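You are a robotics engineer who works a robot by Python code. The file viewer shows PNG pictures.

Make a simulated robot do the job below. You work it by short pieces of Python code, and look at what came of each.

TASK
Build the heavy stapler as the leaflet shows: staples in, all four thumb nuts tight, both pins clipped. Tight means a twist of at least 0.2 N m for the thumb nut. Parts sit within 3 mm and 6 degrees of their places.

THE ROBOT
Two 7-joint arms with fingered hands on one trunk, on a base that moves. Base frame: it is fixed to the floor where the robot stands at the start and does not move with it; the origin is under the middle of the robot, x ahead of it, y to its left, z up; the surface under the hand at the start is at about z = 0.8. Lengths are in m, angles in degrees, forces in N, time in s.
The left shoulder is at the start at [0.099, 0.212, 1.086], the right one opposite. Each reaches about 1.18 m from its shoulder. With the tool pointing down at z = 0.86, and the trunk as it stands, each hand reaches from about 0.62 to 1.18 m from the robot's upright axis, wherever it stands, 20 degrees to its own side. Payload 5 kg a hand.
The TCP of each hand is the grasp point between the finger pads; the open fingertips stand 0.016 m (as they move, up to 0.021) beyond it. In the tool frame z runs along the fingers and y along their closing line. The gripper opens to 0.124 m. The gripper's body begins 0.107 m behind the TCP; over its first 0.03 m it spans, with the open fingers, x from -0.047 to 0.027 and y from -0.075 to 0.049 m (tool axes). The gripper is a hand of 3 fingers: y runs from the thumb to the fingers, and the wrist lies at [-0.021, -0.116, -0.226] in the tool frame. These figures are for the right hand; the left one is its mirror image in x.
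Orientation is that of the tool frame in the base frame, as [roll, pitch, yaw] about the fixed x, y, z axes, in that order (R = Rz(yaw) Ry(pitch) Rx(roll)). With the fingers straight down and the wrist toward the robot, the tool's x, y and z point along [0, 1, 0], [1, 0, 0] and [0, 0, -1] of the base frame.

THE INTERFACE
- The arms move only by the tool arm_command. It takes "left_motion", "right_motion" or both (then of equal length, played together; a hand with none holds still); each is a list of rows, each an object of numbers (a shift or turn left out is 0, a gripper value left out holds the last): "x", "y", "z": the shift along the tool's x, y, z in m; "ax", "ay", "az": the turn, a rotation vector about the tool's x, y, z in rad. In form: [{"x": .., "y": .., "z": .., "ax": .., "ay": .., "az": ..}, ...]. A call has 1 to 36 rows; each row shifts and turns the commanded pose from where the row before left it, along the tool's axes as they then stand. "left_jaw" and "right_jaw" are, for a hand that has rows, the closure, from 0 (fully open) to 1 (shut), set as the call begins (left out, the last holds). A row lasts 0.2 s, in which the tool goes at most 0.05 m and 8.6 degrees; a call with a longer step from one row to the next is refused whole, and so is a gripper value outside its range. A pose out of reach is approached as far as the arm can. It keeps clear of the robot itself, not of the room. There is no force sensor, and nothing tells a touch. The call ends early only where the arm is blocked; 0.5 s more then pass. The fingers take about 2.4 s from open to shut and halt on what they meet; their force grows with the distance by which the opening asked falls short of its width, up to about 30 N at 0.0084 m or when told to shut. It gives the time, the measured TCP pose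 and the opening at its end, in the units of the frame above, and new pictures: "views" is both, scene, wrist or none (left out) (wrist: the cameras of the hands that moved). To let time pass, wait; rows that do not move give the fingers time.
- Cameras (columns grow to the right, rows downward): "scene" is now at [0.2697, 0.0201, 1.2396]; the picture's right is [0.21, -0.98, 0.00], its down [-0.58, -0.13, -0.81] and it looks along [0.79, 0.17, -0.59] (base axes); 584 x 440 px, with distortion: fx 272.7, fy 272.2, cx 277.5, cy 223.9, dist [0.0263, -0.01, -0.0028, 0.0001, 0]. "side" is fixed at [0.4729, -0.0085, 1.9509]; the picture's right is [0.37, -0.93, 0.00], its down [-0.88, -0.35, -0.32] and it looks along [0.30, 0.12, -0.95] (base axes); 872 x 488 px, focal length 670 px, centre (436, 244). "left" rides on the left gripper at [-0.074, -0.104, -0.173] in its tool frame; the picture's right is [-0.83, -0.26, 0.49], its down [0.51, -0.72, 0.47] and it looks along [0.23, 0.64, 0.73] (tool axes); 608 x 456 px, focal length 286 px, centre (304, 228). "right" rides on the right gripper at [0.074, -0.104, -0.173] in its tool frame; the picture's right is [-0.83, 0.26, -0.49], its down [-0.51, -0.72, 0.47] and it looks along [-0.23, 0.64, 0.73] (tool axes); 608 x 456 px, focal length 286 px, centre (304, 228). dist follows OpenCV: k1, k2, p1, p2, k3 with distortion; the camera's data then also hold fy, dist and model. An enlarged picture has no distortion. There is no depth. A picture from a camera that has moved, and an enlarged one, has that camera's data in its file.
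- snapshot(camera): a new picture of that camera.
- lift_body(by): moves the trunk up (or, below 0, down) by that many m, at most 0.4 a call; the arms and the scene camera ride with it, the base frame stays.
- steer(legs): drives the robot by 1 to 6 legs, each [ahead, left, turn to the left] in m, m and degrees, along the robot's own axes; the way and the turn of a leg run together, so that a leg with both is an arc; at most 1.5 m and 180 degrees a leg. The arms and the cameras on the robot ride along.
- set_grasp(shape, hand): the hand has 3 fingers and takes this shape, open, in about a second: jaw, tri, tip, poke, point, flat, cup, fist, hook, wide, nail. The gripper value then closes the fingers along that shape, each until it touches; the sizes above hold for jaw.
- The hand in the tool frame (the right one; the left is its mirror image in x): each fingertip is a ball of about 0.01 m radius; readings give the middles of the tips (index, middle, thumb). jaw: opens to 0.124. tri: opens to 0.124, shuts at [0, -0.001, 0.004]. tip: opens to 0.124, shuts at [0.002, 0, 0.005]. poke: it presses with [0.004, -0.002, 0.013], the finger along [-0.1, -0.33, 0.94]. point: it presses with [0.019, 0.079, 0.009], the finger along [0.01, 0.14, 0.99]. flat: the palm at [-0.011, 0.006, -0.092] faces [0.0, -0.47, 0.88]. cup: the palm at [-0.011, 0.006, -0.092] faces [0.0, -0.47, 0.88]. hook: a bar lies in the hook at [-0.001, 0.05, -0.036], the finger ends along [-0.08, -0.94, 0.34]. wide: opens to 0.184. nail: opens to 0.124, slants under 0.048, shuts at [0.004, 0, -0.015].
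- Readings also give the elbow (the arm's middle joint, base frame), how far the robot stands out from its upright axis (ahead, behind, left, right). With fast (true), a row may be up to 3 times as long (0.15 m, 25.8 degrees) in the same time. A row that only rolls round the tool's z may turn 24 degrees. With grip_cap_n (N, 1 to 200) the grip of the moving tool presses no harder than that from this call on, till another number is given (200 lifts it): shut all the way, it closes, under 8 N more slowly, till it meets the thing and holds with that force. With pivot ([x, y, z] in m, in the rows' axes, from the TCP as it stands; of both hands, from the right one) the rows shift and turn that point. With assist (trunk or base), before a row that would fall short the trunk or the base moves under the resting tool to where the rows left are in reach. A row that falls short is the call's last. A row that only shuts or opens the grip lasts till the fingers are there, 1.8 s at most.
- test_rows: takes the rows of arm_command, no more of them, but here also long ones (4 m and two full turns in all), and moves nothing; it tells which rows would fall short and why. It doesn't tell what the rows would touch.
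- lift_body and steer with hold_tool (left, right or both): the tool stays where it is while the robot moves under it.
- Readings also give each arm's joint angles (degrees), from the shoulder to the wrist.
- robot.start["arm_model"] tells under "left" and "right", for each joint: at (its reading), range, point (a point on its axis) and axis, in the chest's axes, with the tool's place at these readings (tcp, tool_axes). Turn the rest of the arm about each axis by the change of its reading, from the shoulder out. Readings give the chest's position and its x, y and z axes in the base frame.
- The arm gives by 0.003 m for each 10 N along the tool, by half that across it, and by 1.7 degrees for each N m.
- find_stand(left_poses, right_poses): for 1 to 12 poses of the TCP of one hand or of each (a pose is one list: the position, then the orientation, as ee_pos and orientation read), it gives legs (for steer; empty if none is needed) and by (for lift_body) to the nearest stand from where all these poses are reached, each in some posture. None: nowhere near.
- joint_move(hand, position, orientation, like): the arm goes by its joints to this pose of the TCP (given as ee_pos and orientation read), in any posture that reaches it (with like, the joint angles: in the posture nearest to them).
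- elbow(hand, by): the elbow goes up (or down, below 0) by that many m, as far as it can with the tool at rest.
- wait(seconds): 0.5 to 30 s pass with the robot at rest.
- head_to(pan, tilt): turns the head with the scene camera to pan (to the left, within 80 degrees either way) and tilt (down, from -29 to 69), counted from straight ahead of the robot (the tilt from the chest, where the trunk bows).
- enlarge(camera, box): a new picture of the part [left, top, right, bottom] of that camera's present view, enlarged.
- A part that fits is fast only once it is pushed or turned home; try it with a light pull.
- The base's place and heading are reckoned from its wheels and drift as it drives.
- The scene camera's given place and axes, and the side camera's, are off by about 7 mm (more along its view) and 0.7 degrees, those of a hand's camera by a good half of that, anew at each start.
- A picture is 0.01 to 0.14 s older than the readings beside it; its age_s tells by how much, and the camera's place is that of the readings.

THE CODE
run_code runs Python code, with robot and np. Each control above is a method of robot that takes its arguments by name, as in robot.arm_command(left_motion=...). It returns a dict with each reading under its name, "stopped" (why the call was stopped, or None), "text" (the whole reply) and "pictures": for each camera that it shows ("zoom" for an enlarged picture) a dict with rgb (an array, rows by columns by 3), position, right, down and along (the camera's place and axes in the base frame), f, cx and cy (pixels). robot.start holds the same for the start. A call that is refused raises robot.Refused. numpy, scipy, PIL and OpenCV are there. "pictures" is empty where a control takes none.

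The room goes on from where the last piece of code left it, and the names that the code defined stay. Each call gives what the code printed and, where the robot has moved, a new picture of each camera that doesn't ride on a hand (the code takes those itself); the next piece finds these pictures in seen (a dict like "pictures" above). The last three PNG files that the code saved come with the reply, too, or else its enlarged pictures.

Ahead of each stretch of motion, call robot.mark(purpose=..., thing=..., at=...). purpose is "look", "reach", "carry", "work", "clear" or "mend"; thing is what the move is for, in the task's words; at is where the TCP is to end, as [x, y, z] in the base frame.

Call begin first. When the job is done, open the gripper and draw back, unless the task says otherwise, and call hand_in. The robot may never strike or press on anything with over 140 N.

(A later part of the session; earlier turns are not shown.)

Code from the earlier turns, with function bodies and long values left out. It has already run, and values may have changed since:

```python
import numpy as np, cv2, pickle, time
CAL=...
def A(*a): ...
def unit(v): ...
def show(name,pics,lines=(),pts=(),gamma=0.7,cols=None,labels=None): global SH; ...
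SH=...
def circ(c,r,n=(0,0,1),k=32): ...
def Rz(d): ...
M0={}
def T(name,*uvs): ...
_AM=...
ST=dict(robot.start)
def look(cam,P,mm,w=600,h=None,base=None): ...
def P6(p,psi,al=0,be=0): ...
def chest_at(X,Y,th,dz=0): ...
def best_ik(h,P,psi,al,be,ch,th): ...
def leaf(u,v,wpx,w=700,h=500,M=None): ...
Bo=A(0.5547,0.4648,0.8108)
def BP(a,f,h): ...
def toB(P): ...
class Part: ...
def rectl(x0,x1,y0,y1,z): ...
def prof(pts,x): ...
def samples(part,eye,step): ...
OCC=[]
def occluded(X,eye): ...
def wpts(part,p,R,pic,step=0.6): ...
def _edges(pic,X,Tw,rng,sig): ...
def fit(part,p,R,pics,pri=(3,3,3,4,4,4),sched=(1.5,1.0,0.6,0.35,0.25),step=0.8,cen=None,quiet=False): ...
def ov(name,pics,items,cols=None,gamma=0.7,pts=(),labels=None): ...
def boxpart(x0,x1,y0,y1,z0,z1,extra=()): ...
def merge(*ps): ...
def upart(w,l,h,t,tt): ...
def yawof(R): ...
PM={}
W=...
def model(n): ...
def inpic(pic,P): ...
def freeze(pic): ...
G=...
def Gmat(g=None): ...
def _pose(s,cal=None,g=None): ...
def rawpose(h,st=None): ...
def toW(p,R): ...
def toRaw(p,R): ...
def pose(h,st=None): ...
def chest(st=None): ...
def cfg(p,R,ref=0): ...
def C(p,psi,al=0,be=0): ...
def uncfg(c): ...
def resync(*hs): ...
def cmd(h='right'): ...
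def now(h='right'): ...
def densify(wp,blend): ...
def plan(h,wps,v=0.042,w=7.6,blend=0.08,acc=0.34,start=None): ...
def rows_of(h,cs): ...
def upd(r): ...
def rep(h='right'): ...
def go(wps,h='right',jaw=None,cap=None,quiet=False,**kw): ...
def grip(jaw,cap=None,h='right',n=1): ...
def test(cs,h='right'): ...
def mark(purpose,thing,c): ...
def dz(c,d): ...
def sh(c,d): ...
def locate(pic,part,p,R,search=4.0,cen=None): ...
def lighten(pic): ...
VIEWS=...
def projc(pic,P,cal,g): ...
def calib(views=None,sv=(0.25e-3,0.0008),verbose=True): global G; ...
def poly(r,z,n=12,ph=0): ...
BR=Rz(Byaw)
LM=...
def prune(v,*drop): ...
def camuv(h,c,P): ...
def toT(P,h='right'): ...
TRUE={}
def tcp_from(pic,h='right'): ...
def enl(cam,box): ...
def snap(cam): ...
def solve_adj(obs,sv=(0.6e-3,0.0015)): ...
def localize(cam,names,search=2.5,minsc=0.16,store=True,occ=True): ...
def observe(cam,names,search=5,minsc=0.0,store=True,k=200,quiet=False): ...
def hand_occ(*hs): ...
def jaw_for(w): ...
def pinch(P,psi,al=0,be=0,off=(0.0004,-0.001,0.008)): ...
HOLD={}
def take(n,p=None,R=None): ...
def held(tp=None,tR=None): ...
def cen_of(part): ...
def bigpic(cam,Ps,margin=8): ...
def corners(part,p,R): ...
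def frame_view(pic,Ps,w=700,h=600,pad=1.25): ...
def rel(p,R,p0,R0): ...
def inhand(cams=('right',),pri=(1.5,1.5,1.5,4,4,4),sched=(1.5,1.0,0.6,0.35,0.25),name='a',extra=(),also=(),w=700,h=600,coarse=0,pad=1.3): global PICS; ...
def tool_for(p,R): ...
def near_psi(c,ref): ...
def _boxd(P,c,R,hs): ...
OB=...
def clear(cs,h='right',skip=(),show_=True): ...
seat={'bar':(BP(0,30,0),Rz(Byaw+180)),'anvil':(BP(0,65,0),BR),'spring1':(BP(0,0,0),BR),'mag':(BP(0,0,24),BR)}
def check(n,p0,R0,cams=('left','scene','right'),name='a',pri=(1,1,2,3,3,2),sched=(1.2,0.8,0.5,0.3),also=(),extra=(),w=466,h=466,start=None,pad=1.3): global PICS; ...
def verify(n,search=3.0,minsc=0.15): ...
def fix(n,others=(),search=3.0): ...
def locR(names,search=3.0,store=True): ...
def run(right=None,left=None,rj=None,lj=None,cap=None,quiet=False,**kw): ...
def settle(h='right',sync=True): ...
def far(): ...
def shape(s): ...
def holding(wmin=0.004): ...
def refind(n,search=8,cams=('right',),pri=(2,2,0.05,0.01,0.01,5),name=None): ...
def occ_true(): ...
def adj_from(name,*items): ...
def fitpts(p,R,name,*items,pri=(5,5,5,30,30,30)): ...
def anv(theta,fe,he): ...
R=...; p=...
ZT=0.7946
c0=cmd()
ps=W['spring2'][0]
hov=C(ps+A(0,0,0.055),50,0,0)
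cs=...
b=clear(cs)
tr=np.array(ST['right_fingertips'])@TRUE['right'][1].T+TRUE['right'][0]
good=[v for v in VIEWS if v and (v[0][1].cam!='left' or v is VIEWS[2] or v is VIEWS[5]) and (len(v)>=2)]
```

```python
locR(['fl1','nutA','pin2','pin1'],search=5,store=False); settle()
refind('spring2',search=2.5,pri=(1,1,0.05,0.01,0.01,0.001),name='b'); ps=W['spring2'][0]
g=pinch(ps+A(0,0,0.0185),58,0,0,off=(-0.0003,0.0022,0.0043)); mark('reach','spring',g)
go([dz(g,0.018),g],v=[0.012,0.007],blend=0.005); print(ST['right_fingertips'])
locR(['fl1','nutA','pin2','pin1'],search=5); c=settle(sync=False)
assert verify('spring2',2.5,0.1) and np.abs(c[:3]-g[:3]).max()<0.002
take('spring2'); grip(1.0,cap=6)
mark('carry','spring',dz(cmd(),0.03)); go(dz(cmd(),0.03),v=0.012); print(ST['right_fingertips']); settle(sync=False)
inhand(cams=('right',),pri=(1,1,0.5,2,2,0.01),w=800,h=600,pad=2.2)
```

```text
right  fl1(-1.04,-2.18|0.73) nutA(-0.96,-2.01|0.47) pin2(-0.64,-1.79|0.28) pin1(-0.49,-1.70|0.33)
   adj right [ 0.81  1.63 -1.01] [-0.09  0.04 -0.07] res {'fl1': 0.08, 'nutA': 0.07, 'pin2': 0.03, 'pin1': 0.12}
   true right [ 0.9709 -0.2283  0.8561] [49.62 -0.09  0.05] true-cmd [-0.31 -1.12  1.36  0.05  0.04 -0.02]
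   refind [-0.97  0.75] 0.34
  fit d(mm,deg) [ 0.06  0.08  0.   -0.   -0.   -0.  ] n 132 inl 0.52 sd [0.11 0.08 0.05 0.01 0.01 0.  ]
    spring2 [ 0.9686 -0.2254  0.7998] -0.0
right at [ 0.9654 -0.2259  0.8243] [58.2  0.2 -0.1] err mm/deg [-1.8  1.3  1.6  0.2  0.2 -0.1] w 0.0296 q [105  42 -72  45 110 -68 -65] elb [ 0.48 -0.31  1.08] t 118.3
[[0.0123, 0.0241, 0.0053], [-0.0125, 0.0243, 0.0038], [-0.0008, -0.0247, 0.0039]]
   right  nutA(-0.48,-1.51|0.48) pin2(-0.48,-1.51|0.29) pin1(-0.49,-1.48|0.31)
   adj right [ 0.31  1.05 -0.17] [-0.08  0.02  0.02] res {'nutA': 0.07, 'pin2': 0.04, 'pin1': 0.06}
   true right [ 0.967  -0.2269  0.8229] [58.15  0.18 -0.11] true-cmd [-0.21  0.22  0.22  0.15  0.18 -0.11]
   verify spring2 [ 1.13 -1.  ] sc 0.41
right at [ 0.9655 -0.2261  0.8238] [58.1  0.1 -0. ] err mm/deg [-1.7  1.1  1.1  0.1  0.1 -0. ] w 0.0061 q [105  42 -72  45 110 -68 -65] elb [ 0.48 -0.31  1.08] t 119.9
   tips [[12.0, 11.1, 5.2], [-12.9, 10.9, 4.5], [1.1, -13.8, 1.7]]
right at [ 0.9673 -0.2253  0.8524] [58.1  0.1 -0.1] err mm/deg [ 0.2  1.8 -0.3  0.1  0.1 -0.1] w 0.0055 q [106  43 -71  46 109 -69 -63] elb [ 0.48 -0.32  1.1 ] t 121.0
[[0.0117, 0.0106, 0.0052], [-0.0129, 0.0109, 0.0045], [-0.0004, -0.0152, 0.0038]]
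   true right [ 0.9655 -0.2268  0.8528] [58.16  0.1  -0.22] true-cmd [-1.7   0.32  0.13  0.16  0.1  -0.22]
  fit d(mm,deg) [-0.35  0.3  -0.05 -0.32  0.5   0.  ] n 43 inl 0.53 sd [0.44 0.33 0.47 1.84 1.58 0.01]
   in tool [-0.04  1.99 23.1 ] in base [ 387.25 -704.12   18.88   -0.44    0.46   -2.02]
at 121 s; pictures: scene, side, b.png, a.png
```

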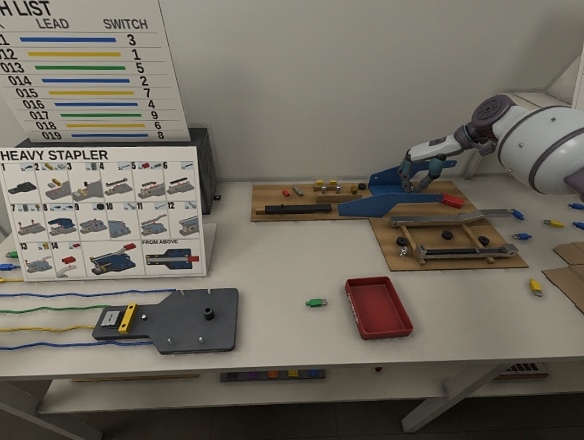

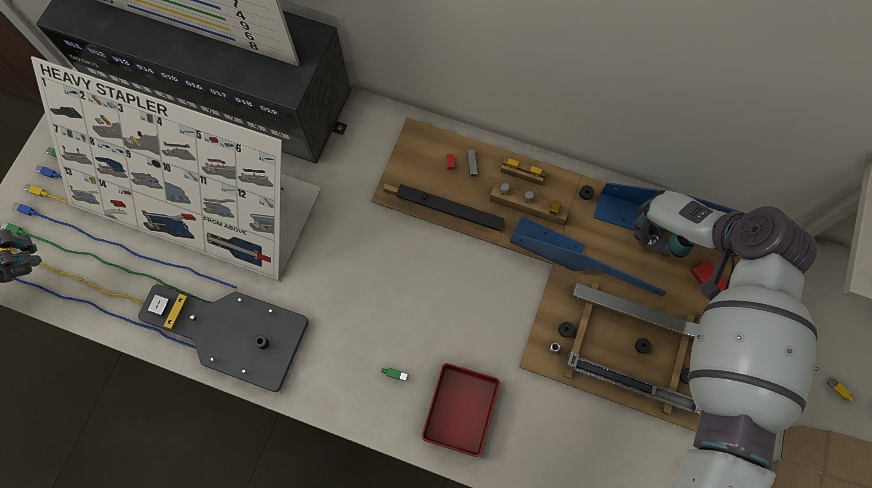

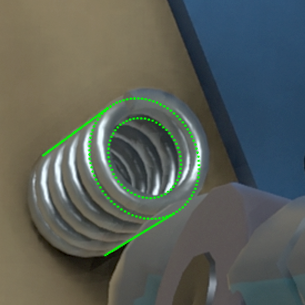

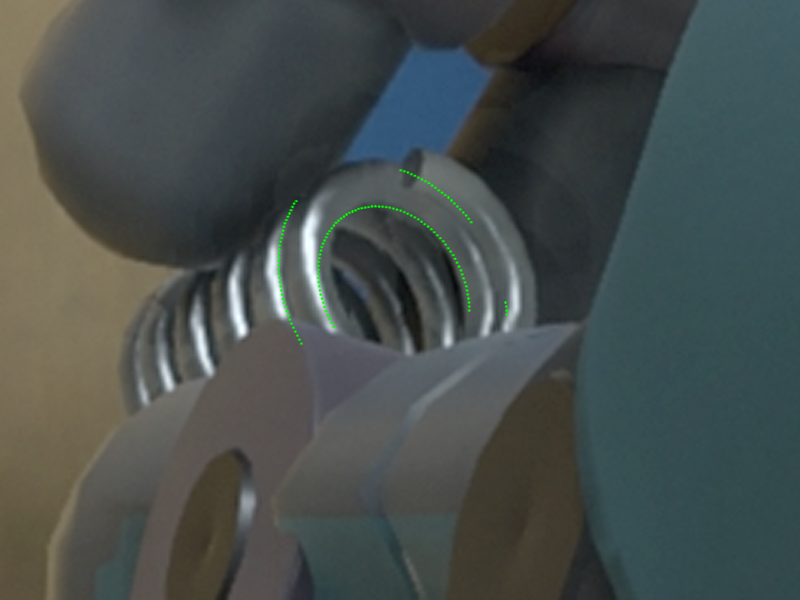

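```python
import inspect,os
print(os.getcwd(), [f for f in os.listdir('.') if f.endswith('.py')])
for f in sorted([f for f in os.listdir('.') if f.startswith('mylib')], key=lambda s:(len(s),s))[:5]:
    print('#####',f); print(open(f).read())
from PIL import Image
Image.new('RGB',(8,8)).save('c.png')
```

```text
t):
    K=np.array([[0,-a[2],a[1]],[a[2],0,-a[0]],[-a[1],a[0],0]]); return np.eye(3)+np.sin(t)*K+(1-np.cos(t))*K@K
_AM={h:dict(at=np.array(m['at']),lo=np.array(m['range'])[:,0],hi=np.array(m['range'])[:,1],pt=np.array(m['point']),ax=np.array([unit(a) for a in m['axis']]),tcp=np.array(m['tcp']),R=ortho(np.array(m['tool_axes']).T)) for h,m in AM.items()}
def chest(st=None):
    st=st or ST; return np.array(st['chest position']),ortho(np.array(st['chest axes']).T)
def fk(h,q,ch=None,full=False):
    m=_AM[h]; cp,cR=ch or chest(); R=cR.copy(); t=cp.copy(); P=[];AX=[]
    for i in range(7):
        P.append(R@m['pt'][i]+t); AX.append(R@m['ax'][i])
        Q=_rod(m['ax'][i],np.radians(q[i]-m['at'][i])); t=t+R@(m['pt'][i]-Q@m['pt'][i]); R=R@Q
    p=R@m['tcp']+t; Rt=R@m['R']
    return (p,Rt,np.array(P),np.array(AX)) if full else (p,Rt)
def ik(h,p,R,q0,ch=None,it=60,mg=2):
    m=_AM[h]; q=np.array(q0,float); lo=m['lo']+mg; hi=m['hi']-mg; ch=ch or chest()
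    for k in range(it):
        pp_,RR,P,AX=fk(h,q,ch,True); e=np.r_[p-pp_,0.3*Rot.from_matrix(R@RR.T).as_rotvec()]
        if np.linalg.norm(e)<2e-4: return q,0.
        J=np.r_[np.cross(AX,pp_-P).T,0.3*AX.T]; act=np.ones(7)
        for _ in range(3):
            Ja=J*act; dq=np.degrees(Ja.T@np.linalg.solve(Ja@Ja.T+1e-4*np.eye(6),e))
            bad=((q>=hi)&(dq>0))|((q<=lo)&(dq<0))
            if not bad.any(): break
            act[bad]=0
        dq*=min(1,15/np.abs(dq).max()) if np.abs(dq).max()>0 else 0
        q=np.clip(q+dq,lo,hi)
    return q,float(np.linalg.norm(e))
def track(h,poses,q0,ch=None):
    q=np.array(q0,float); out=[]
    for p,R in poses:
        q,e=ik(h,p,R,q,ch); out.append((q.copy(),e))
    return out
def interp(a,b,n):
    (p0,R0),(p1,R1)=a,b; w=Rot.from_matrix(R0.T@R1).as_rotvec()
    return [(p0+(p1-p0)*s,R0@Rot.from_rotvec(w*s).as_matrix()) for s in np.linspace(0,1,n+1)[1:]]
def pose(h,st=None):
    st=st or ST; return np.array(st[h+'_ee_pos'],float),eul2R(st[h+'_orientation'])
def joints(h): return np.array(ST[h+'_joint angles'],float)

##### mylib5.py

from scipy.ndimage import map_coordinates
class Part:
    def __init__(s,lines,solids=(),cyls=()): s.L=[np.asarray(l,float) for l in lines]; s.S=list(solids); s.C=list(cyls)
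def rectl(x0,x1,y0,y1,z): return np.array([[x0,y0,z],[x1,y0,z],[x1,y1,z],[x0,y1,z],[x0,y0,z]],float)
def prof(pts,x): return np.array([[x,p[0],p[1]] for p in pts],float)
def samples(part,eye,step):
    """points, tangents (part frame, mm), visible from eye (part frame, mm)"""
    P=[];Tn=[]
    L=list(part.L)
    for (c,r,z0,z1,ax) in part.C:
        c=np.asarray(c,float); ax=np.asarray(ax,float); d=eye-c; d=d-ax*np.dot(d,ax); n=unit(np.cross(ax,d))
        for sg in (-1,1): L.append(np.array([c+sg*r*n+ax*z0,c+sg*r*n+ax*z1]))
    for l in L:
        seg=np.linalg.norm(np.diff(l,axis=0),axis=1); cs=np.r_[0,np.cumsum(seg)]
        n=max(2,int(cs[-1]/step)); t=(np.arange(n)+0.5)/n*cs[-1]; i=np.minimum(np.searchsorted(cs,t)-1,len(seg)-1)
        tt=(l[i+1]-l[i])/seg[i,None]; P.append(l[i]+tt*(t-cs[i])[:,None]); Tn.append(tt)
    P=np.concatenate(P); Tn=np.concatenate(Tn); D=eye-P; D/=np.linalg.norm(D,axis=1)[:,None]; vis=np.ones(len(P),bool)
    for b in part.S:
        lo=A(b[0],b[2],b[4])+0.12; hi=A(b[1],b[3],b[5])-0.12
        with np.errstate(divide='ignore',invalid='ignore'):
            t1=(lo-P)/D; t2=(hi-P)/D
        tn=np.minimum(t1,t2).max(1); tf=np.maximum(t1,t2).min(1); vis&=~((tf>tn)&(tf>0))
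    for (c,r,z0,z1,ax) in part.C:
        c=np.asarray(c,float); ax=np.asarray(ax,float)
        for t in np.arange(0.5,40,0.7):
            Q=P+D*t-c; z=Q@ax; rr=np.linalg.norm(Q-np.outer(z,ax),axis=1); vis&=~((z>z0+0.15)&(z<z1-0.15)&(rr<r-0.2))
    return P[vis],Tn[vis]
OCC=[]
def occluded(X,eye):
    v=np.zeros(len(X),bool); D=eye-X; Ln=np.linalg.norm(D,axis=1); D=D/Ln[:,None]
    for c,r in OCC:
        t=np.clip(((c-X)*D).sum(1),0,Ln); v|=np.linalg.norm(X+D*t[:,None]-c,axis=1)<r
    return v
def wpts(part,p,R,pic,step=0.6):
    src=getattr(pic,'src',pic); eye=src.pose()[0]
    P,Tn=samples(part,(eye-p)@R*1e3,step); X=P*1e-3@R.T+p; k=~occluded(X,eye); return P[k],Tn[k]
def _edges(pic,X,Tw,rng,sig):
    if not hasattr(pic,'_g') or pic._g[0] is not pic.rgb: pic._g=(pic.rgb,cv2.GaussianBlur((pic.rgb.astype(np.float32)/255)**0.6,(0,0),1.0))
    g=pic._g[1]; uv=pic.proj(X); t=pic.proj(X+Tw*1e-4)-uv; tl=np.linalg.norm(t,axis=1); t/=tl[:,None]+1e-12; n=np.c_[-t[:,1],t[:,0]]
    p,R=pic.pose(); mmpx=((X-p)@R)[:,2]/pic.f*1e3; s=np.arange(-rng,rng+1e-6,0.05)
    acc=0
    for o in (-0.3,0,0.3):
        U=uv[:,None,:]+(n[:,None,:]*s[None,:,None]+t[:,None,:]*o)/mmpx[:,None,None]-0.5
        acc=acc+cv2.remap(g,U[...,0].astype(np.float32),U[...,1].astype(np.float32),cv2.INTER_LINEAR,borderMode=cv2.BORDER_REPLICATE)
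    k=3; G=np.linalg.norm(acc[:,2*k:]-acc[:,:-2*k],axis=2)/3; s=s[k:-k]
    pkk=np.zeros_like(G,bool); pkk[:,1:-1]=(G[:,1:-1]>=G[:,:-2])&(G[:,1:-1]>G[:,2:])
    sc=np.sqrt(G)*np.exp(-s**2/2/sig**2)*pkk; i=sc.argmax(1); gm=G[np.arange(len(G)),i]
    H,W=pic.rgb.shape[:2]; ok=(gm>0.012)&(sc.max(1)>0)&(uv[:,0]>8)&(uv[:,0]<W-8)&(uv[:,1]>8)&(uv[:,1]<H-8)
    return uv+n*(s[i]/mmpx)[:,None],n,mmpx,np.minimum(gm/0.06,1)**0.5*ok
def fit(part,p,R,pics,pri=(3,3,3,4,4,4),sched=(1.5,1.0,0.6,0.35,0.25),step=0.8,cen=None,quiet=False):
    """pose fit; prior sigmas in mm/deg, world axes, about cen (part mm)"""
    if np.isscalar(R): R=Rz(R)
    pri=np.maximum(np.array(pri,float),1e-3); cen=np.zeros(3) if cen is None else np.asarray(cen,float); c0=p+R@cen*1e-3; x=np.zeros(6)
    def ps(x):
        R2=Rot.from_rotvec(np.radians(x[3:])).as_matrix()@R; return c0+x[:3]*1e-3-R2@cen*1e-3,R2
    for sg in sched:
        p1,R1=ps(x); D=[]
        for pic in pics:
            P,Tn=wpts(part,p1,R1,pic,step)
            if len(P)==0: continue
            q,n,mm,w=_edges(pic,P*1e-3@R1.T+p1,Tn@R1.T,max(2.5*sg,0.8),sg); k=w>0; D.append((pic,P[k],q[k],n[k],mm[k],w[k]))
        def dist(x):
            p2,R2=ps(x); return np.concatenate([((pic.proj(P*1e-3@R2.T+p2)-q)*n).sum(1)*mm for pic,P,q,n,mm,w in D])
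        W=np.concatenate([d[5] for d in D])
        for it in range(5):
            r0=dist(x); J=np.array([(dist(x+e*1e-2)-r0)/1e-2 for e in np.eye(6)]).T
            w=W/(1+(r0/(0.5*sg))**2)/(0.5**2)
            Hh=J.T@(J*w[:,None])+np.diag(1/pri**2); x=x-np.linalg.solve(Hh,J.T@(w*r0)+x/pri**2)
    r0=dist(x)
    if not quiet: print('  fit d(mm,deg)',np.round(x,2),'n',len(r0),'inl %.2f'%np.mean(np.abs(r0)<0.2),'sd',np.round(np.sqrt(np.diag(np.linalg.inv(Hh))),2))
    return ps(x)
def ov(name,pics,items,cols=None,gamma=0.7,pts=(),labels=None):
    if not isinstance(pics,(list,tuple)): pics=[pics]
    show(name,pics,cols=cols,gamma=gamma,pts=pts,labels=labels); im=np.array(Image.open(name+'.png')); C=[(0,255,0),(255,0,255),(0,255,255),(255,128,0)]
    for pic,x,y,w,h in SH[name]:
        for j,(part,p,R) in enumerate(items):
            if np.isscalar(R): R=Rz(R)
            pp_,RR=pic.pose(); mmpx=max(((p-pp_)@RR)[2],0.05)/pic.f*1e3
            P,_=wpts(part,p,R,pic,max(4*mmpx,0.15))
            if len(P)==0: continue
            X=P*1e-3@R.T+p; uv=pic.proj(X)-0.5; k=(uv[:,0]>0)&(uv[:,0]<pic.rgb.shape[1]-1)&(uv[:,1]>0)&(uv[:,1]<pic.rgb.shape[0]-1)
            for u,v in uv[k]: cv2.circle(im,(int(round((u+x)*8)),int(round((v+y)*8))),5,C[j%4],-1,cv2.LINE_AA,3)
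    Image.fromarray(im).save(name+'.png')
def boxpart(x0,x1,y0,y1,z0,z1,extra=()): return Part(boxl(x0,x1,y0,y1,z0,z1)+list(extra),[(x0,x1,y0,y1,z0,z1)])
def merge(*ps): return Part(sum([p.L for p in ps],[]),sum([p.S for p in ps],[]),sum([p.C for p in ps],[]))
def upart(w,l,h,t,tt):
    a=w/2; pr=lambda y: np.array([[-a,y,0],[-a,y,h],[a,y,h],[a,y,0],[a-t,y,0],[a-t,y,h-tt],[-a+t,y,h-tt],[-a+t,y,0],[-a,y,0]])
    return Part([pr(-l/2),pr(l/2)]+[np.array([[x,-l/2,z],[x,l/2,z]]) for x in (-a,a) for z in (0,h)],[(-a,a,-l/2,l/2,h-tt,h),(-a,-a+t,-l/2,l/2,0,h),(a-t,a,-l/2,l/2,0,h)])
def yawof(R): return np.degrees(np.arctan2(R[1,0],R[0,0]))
at 121 s; pictures: c.png
```

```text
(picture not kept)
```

```python
show('a',[leaf(700,500,1400,1400,1000)],gamma=0.8)
show('b',[snap('side'),snap('scene'),snap('left'),snap('right')],cols=2)
import os
if os.path.exists('c.png'): os.remove('c.png')
print(HOLD, cmd(), now())
```

```text
{'n': 'spring2', 'p': array([-0.    ,  0.002 ,  0.0231]), 'R': array([[-0.8494,  0.5278, -0.0064],
       [ 0.5277,  0.8494,  0.0125],
       [ 0.012 ,  0.0072, -0.9999]])} [ 0.9672 -0.2271  0.8526 58.     -0.      0.    ] [ 0.9673 -0.2253  0.8524 58.1043  0.1369 -0.1239]
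at 121 s; pictures: a.png, b.png
```

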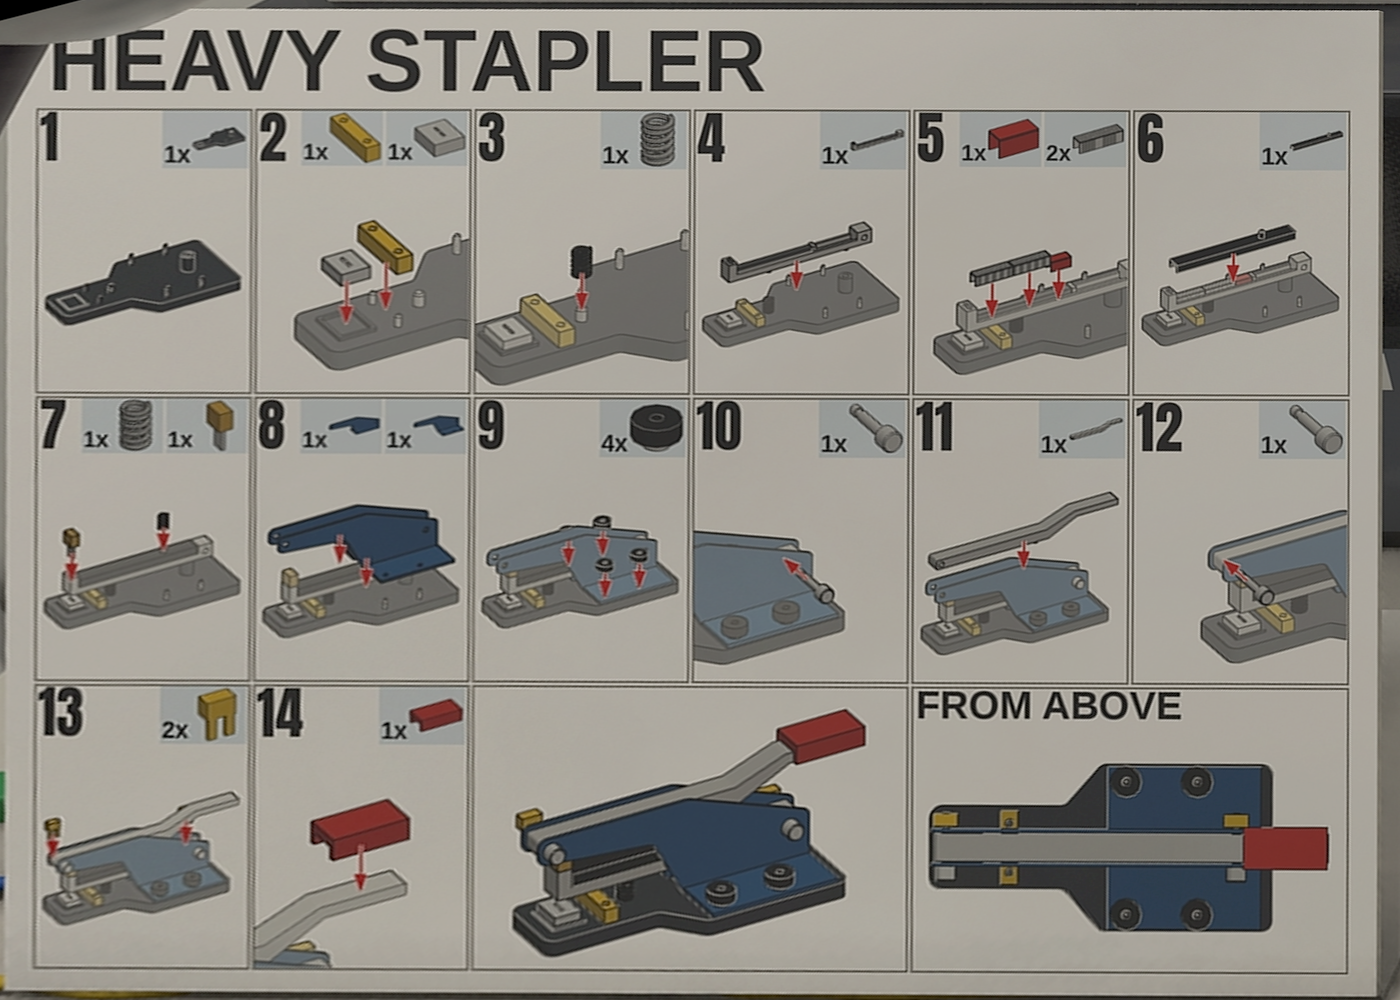

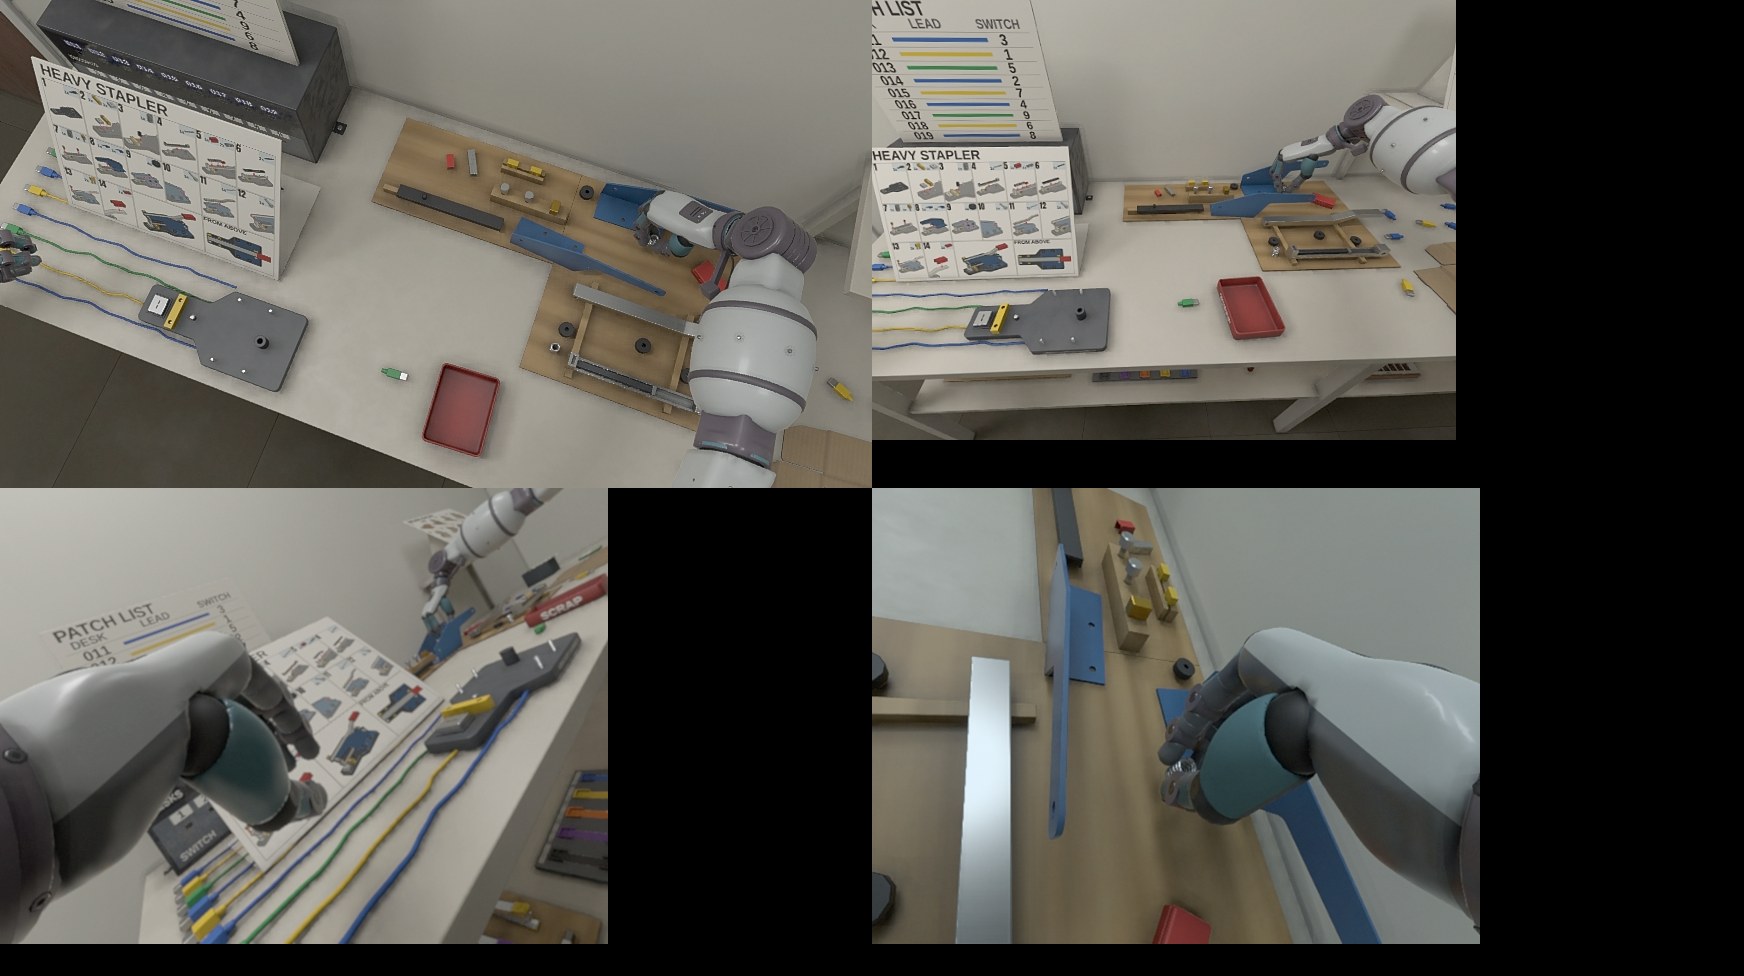

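```python
far()
c0=cmd(); print(c0)
tgt=pinch(BP(0,0,22),0,0,0,off=HOLD['p'])
wps=[C((c0[0]-0.005,c0[1],0.955),55),C((0.60,0.36,0.93),5),dz(tgt,0.03),tgt]
cs=plan('right',wps,v=[0.035,0.045,0.035,0.015],blend=[0.05,0.1,0.02]); clear(cs); r=test(cs)
print(np.round(np.array(cs)[:,:4],3))
```

```text
[ 0.9666 -0.2255  0.8519 58.2721  0.0364 -0.0052]
   clear {'leaflet': (0.077, 'hand6', 17), 'nearframe': (0.039, 'tip', 6), 'farframe': (0.035, 'hand6', 0)} q [ 109    0  -93  114   43 -106  108] ikerr 0.0
26 rows: every row is in reach
right fingertips at the last pose, as now bent (base frame): [[0.558, 0.478, 0.855], [0.559, 0.453, 0.855], [0.533, 0.466, 0.856]]
[[ 0.966 -0.225  0.859 58.049]
 [ 0.965 -0.225  0.88  57.381]
 [ 0.963 -0.225  0.913 56.307]
 [ 0.955 -0.214  0.944 54.332]
 [ 0.934 -0.18   0.953 51.127]
 [ 0.911 -0.143  0.951 47.951]
 [ 0.888 -0.106  0.95  44.775]
 [ 0.865 -0.069  0.948 41.599]
 [ 0.842 -0.031  0.947 38.422]
 [ 0.819  0.006  0.945 35.246]
 [ 0.796  0.043  0.944 32.07 ]
 [ 0.773  0.08   0.942 28.893]
 [ 0.75   0.117  0.94  25.717]
 [ 0.727  0.155  0.939 22.541]
 [ 0.704  0.192  0.937 19.365]
 [ 0.681  0.229  0.936 16.188]
 [ 0.658  0.266  0.934 13.012]
 [ 0.635  0.303  0.932  9.879]
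 [ 0.614  0.34   0.928  7.019]
 [ 0.597  0.371  0.921  4.891]
 [ 0.582  0.401  0.913  3.098]
 [ 0.568  0.43   0.9    1.65 ]
 [ 0.557  0.454  0.89   0.506]
 [ 0.553  0.464  0.878  0.047]
 [ 0.553  0.465  0.863  0.   ]
 [ 0.553  0.465  0.856  0.   ]]
at 121 s; pictures: scene, side
```

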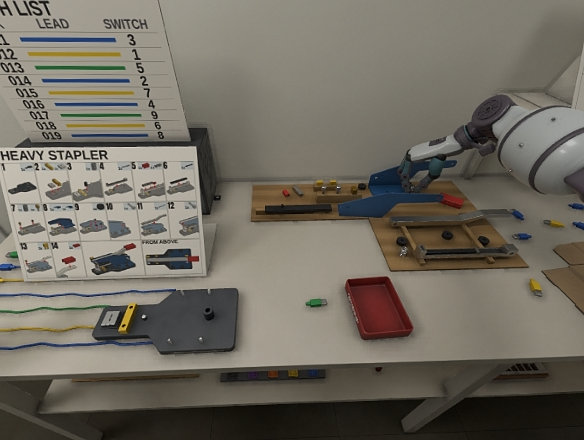

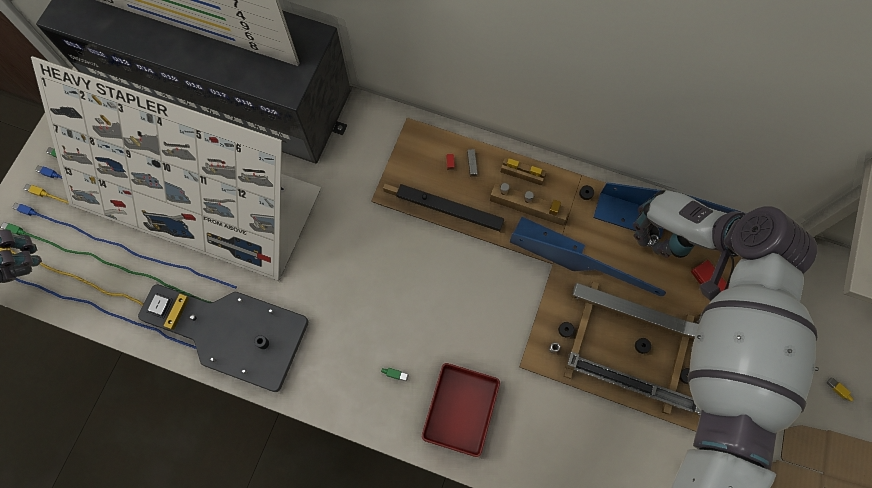

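```python
print(_AM['right']['lo'],_AM['right']['hi'])
tgt=pinch(BP(0,0,20),6,0,0,off=HOLD['p'])
wps=[C((c0[0]-0.005,c0[1],0.955),55),C((0.60,0.36,0.93),12),dz(tgt,0.03),tgt]
cs=plan('right',wps,v=[0.035,0.045,0.035,0.015],blend=[0.05,0.1,0.02])
mark('carry','spring',dz(tgt,-0.019)); run(right=cs); holding()
pr,lr=locR(['post','studFF','studFR','studNF','studNR','bar','anvil','sprpin']); settle()
occ_true(); pl,ll=localize('left',['post','bar','anvil','sprpin'],search=3.5,occ=False)
p,R=inhand(cams=('right','left'),also=[BP(0,0,0),BP(10,10,0),BP(-10,-10,0)],extra=[LM['sprpin']])
show('b',pr+pl,cols=6,labels=lr+ll)
```

```text
[ -66.  -23. -147.    2. -164. -115. -172.] [170. 147. 147. 144. 164. 115. 172.]
right at [0.5515 0.4665 0.853 ] [ 6.1  0.2 -0.1] err mm/deg [-1.2  1.9 -0.9  0.1  0.2 -0.1] w 0.0060 q [ 108    1  -93  114   41 -102  103] elb [0.58 0.01 1.07] t 126.7
   right  studNF(1.37,-0.60|0.45) studNR(1.10,-0.72|0.41) bar(1.96,-0.29|0.46) anvil(2.13,0.20|0.62)
   adj right [-1.26 -0.27 -1.36] [-0.03 -0.11 -0.04] res {'studNF': 0.04, 'studNR': 0.06, 'bar': 0.2, 'anvil': 0.23}
   true right [0.5509 0.4676 0.854 ] [ 6.01 -0.01 -0.05] true-cmd [-1.82  2.92  0.12  0.01 -0.01 -0.05]
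   left  post(-2.91,-2.24|0.42) bar(-2.75,-2.51|0.35) anvil(-2.01,-3.25|0.27) x-sprpin(-2.42,-2.33|0.15)
   adj left [ 0.41  1.62 -0.84] [-0.1   0.17  0.05] res {'post': 0.09, 'bar': 0.48, 'anvil': 0.82}
  fit d(mm,deg) [-0.3   0.76  0.5   1.53 -1.98  0.2 ] n 105 inl 0.48 sd [0.22 0.32 0.15 1.23 1.11 3.9 ]
   in tool [ 1.08  2.29 22.51] in base [ -1.49   4.1   20.71   2.2   -0.37 -53.94]
at 127 s; pictures: scene, side, a.png, b.png
```

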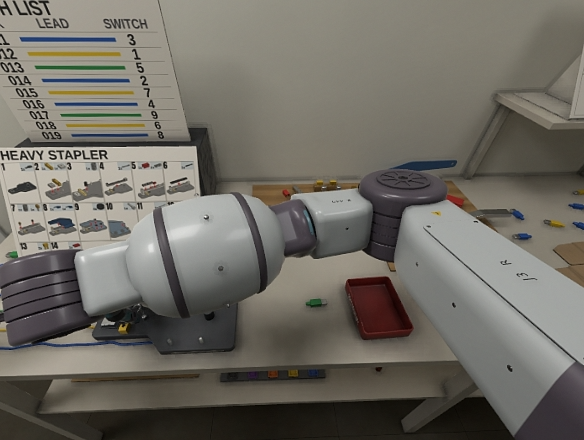

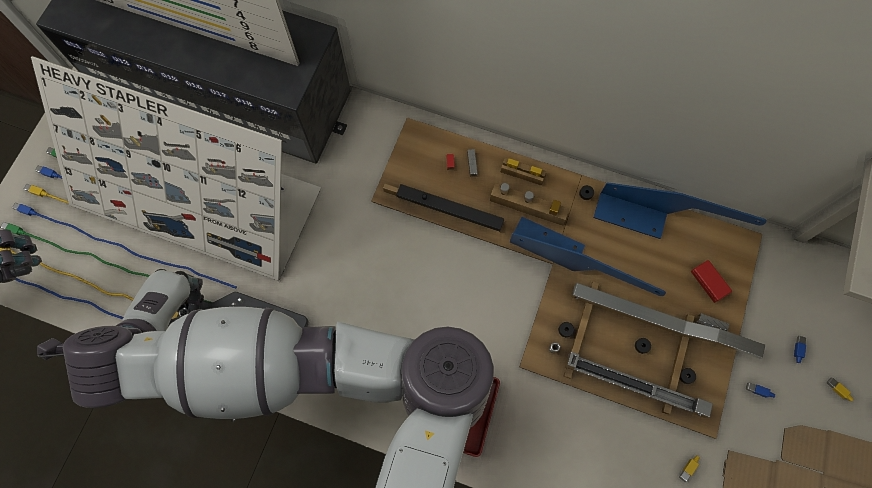

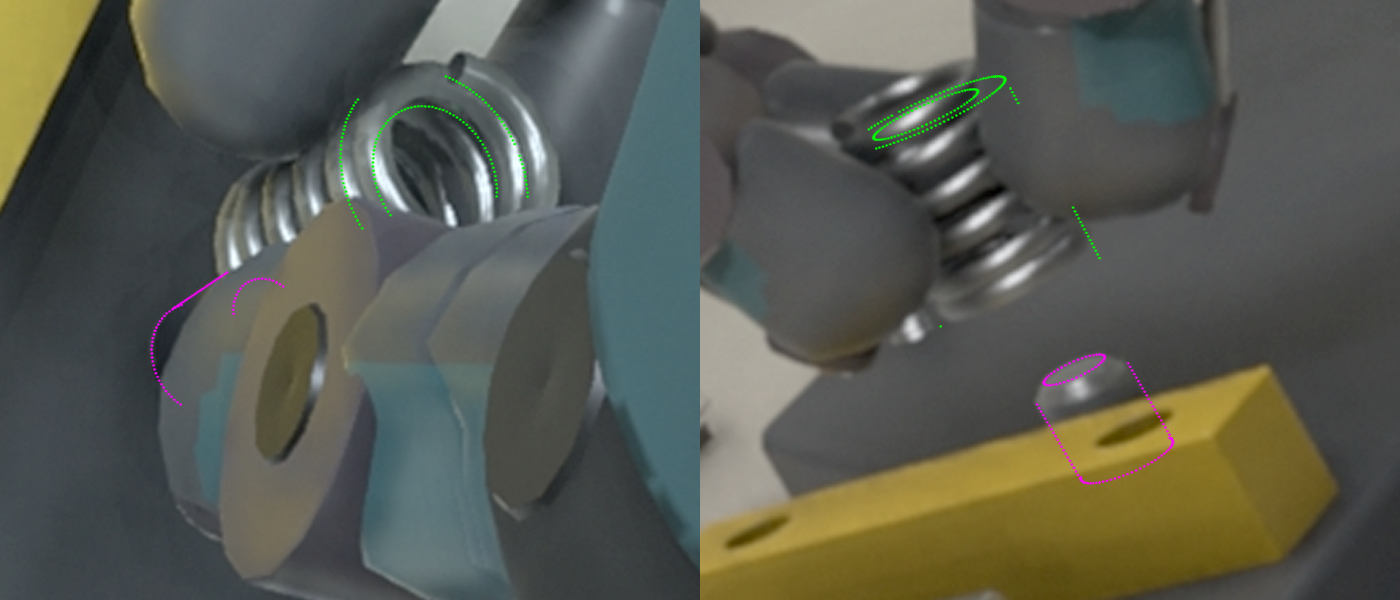

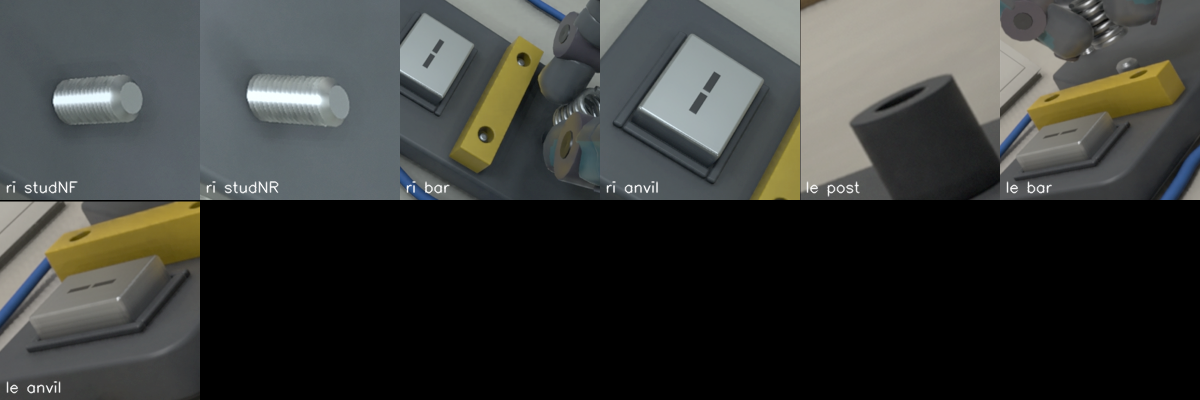

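```python
print([ (np.round(np.linalg.norm(l[0,:2]),2),l[0,2]) for l in PM['spring'].L],PM['spring'].C)
Pt=T('a',(443,166),(913,98)); print(toB(Pt))
Pb=T('a',(298,250),(1014,272)); print(toB(Pb))
tp,tR=TRUE['right']; print('tool',(Pt-tp)@tR*1e3,(Pb-tp)@tR*1e3, ST['right_fingertips'])
ax=unit(Pt-Pb)
L=[circ(Pt-ax*0.001,0.008,ax),circ(Pt,0.0052,ax),circ(Pb+ax*0.001,0.008,ax)]
show('b',[q[0] for q in SH['a']],lines=L)
```

```text
[(np.float64(7.7), np.float64(22.0)), (np.float64(5.1), np.float64(22.0))] [(array([0., 0., 0.]), 7.7, 1, 21, array([0., 0., 1.]))]
  tri [0.5523 0.4688 0.8557] [0.13, 0.13]
[-2.2628  4.0908 44.878 ]
  tri [0.5526 0.469  0.8351] [0.28, 0.28]
[-1.9405  4.2793 24.2933]
tool [ 1.0984  1.5186 -1.6565] [ 1.2816  1.8573 18.9281] [[0.0117, 0.0106, 0.0052], [-0.0129, 0.0109, 0.0045], [-0.0007, -0.0154, 0.0035]]
at 127 s; pictures: b.png
```

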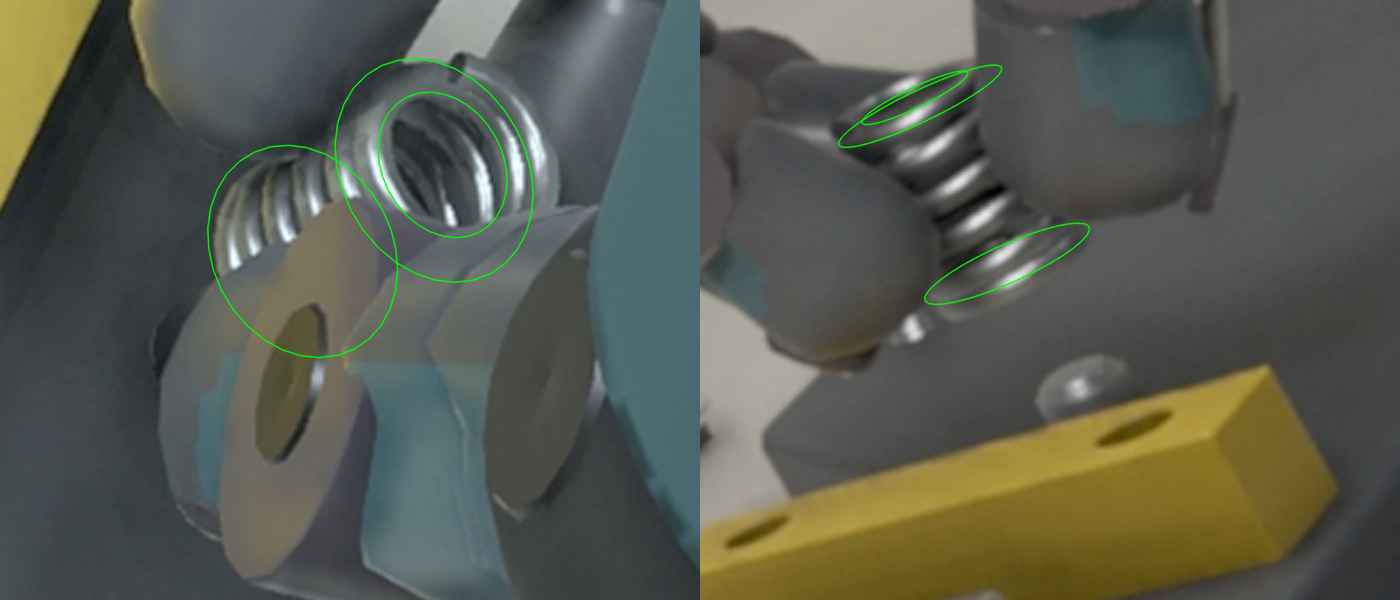

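```python
c=cmd(); d=BR@A(2.1,-4.2,0)*1e-3
c1=sh(c,d+A(0,0,-0.005)); c2=sh(c,d+A(0,0,-0.0195))
mark('carry','spring',c2); go([c1,c2],v=[0.008,0.005],blend=[0.003]); holding()
pr,lr=locR(['studNF','studNR','bar','anvil']); settle(sync=False)
occ_true(); pl,ll=localize('left',['post','bar','anvil'],search=4.5,occ=False)
Pc=BP(0,0,12); L=[circ(BP(0,0,23.5),0.0052),circ(BP(0,0,22.5),0.008),circ(BP(0,0,1),0.008)]
show('a',[look('right',Pc,45,600),look('left',Pc,45,600)],lines=L); print(ST['right_fingertips'])
```

```text
right at [0.5551 0.4613 0.8342] [6.1 0.2 0. ] err mm/deg [ 2.  -2.1 -0.3  0.1  0.2  0.1] w 0.0060 q [ 107    2  -94  114   39 -101  103] elb [0.58 0.01 1.06] t 128.1
   right  studNF(0.25,-1.81|0.46) studNR(-0.06,-2.04|0.41) bar(0.96,-1.31|0.46) anvil(1.23,-0.81|0.62)
   adj right [-0.56  0.5  -1.58] [-0.09 -0.05 -0.04] res {'studNF': 0.09, 'studNR': 0.03, 'bar': 0.22, 'anvil': 0.18}
   true right [0.5533 0.4633 0.8348] [ 6.02  0.05 -0.04] true-cmd [ 0.17 -0.16  0.26  0.    0.06  0.01]
   left  post(-3.02,-2.30|0.42) bar(-2.68,-2.65|0.38) anvil(-1.92,-3.40|0.26)
   adj left [ 0.3   1.73 -0.89] [-0.1   0.18  0.06] res {'post': 0.12, 'bar': 0.4, 'anvil': 0.89}
[[0.0117, 0.0106, 0.0052], [-0.0129, 0.0109, 0.0045], [-0.0007, -0.0139, 0.0022]]
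at 128 s; pictures: scene, side, a.png
```

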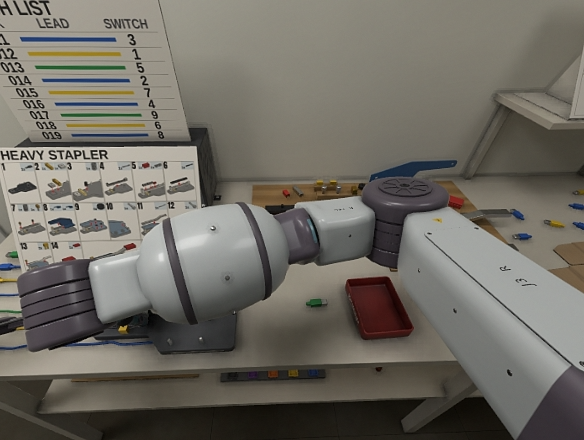

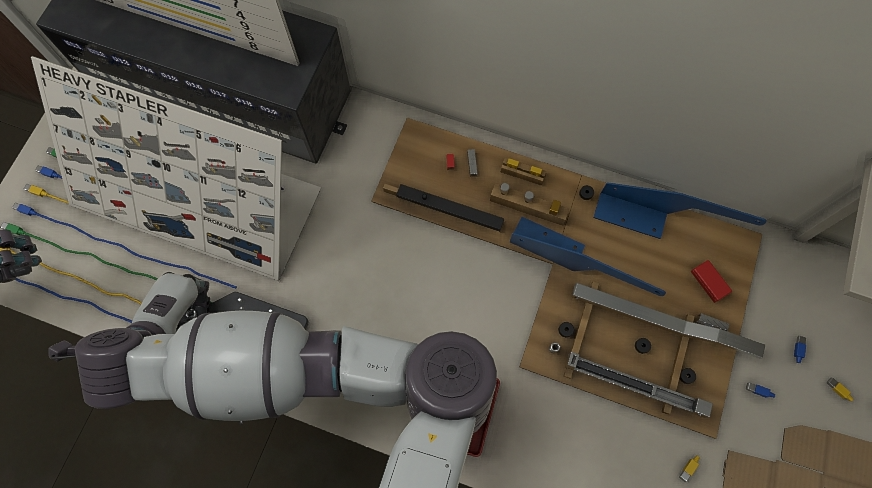

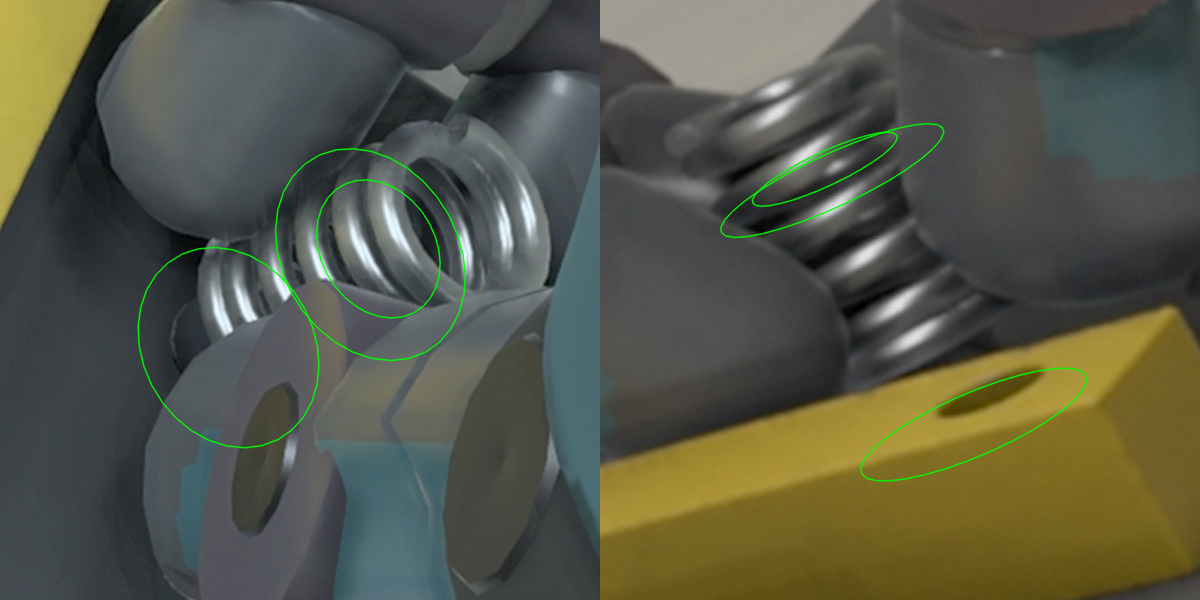

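```python
Pt=T('a',(457,215),(790,105)); print(toB(Pt))
tp,tR=TRUE['right']; print('tool',(Pt-tp)@tR*1e3)
show('b',[leaf(582,290,150,600,600),leaf(765,305,120,600,600),M0['side'].around(BP(0,0,5),50,600),M0['scene'].around(BP(0,0,5),50,600)],cols=2,gamma=0.6)
show('c',[look('right',Pc,32,700),look('left',BP(0,0,18),36,700)],gamma=0.5)
```

```text
tri [0.5569 0.462  0.8392] [0.54, 0.54]
[ 2.0845 -2.8993 28.445 ]
tool [-1.666   3.4228 -4.4598]
at 128 s; pictures: b.png, c.png
```

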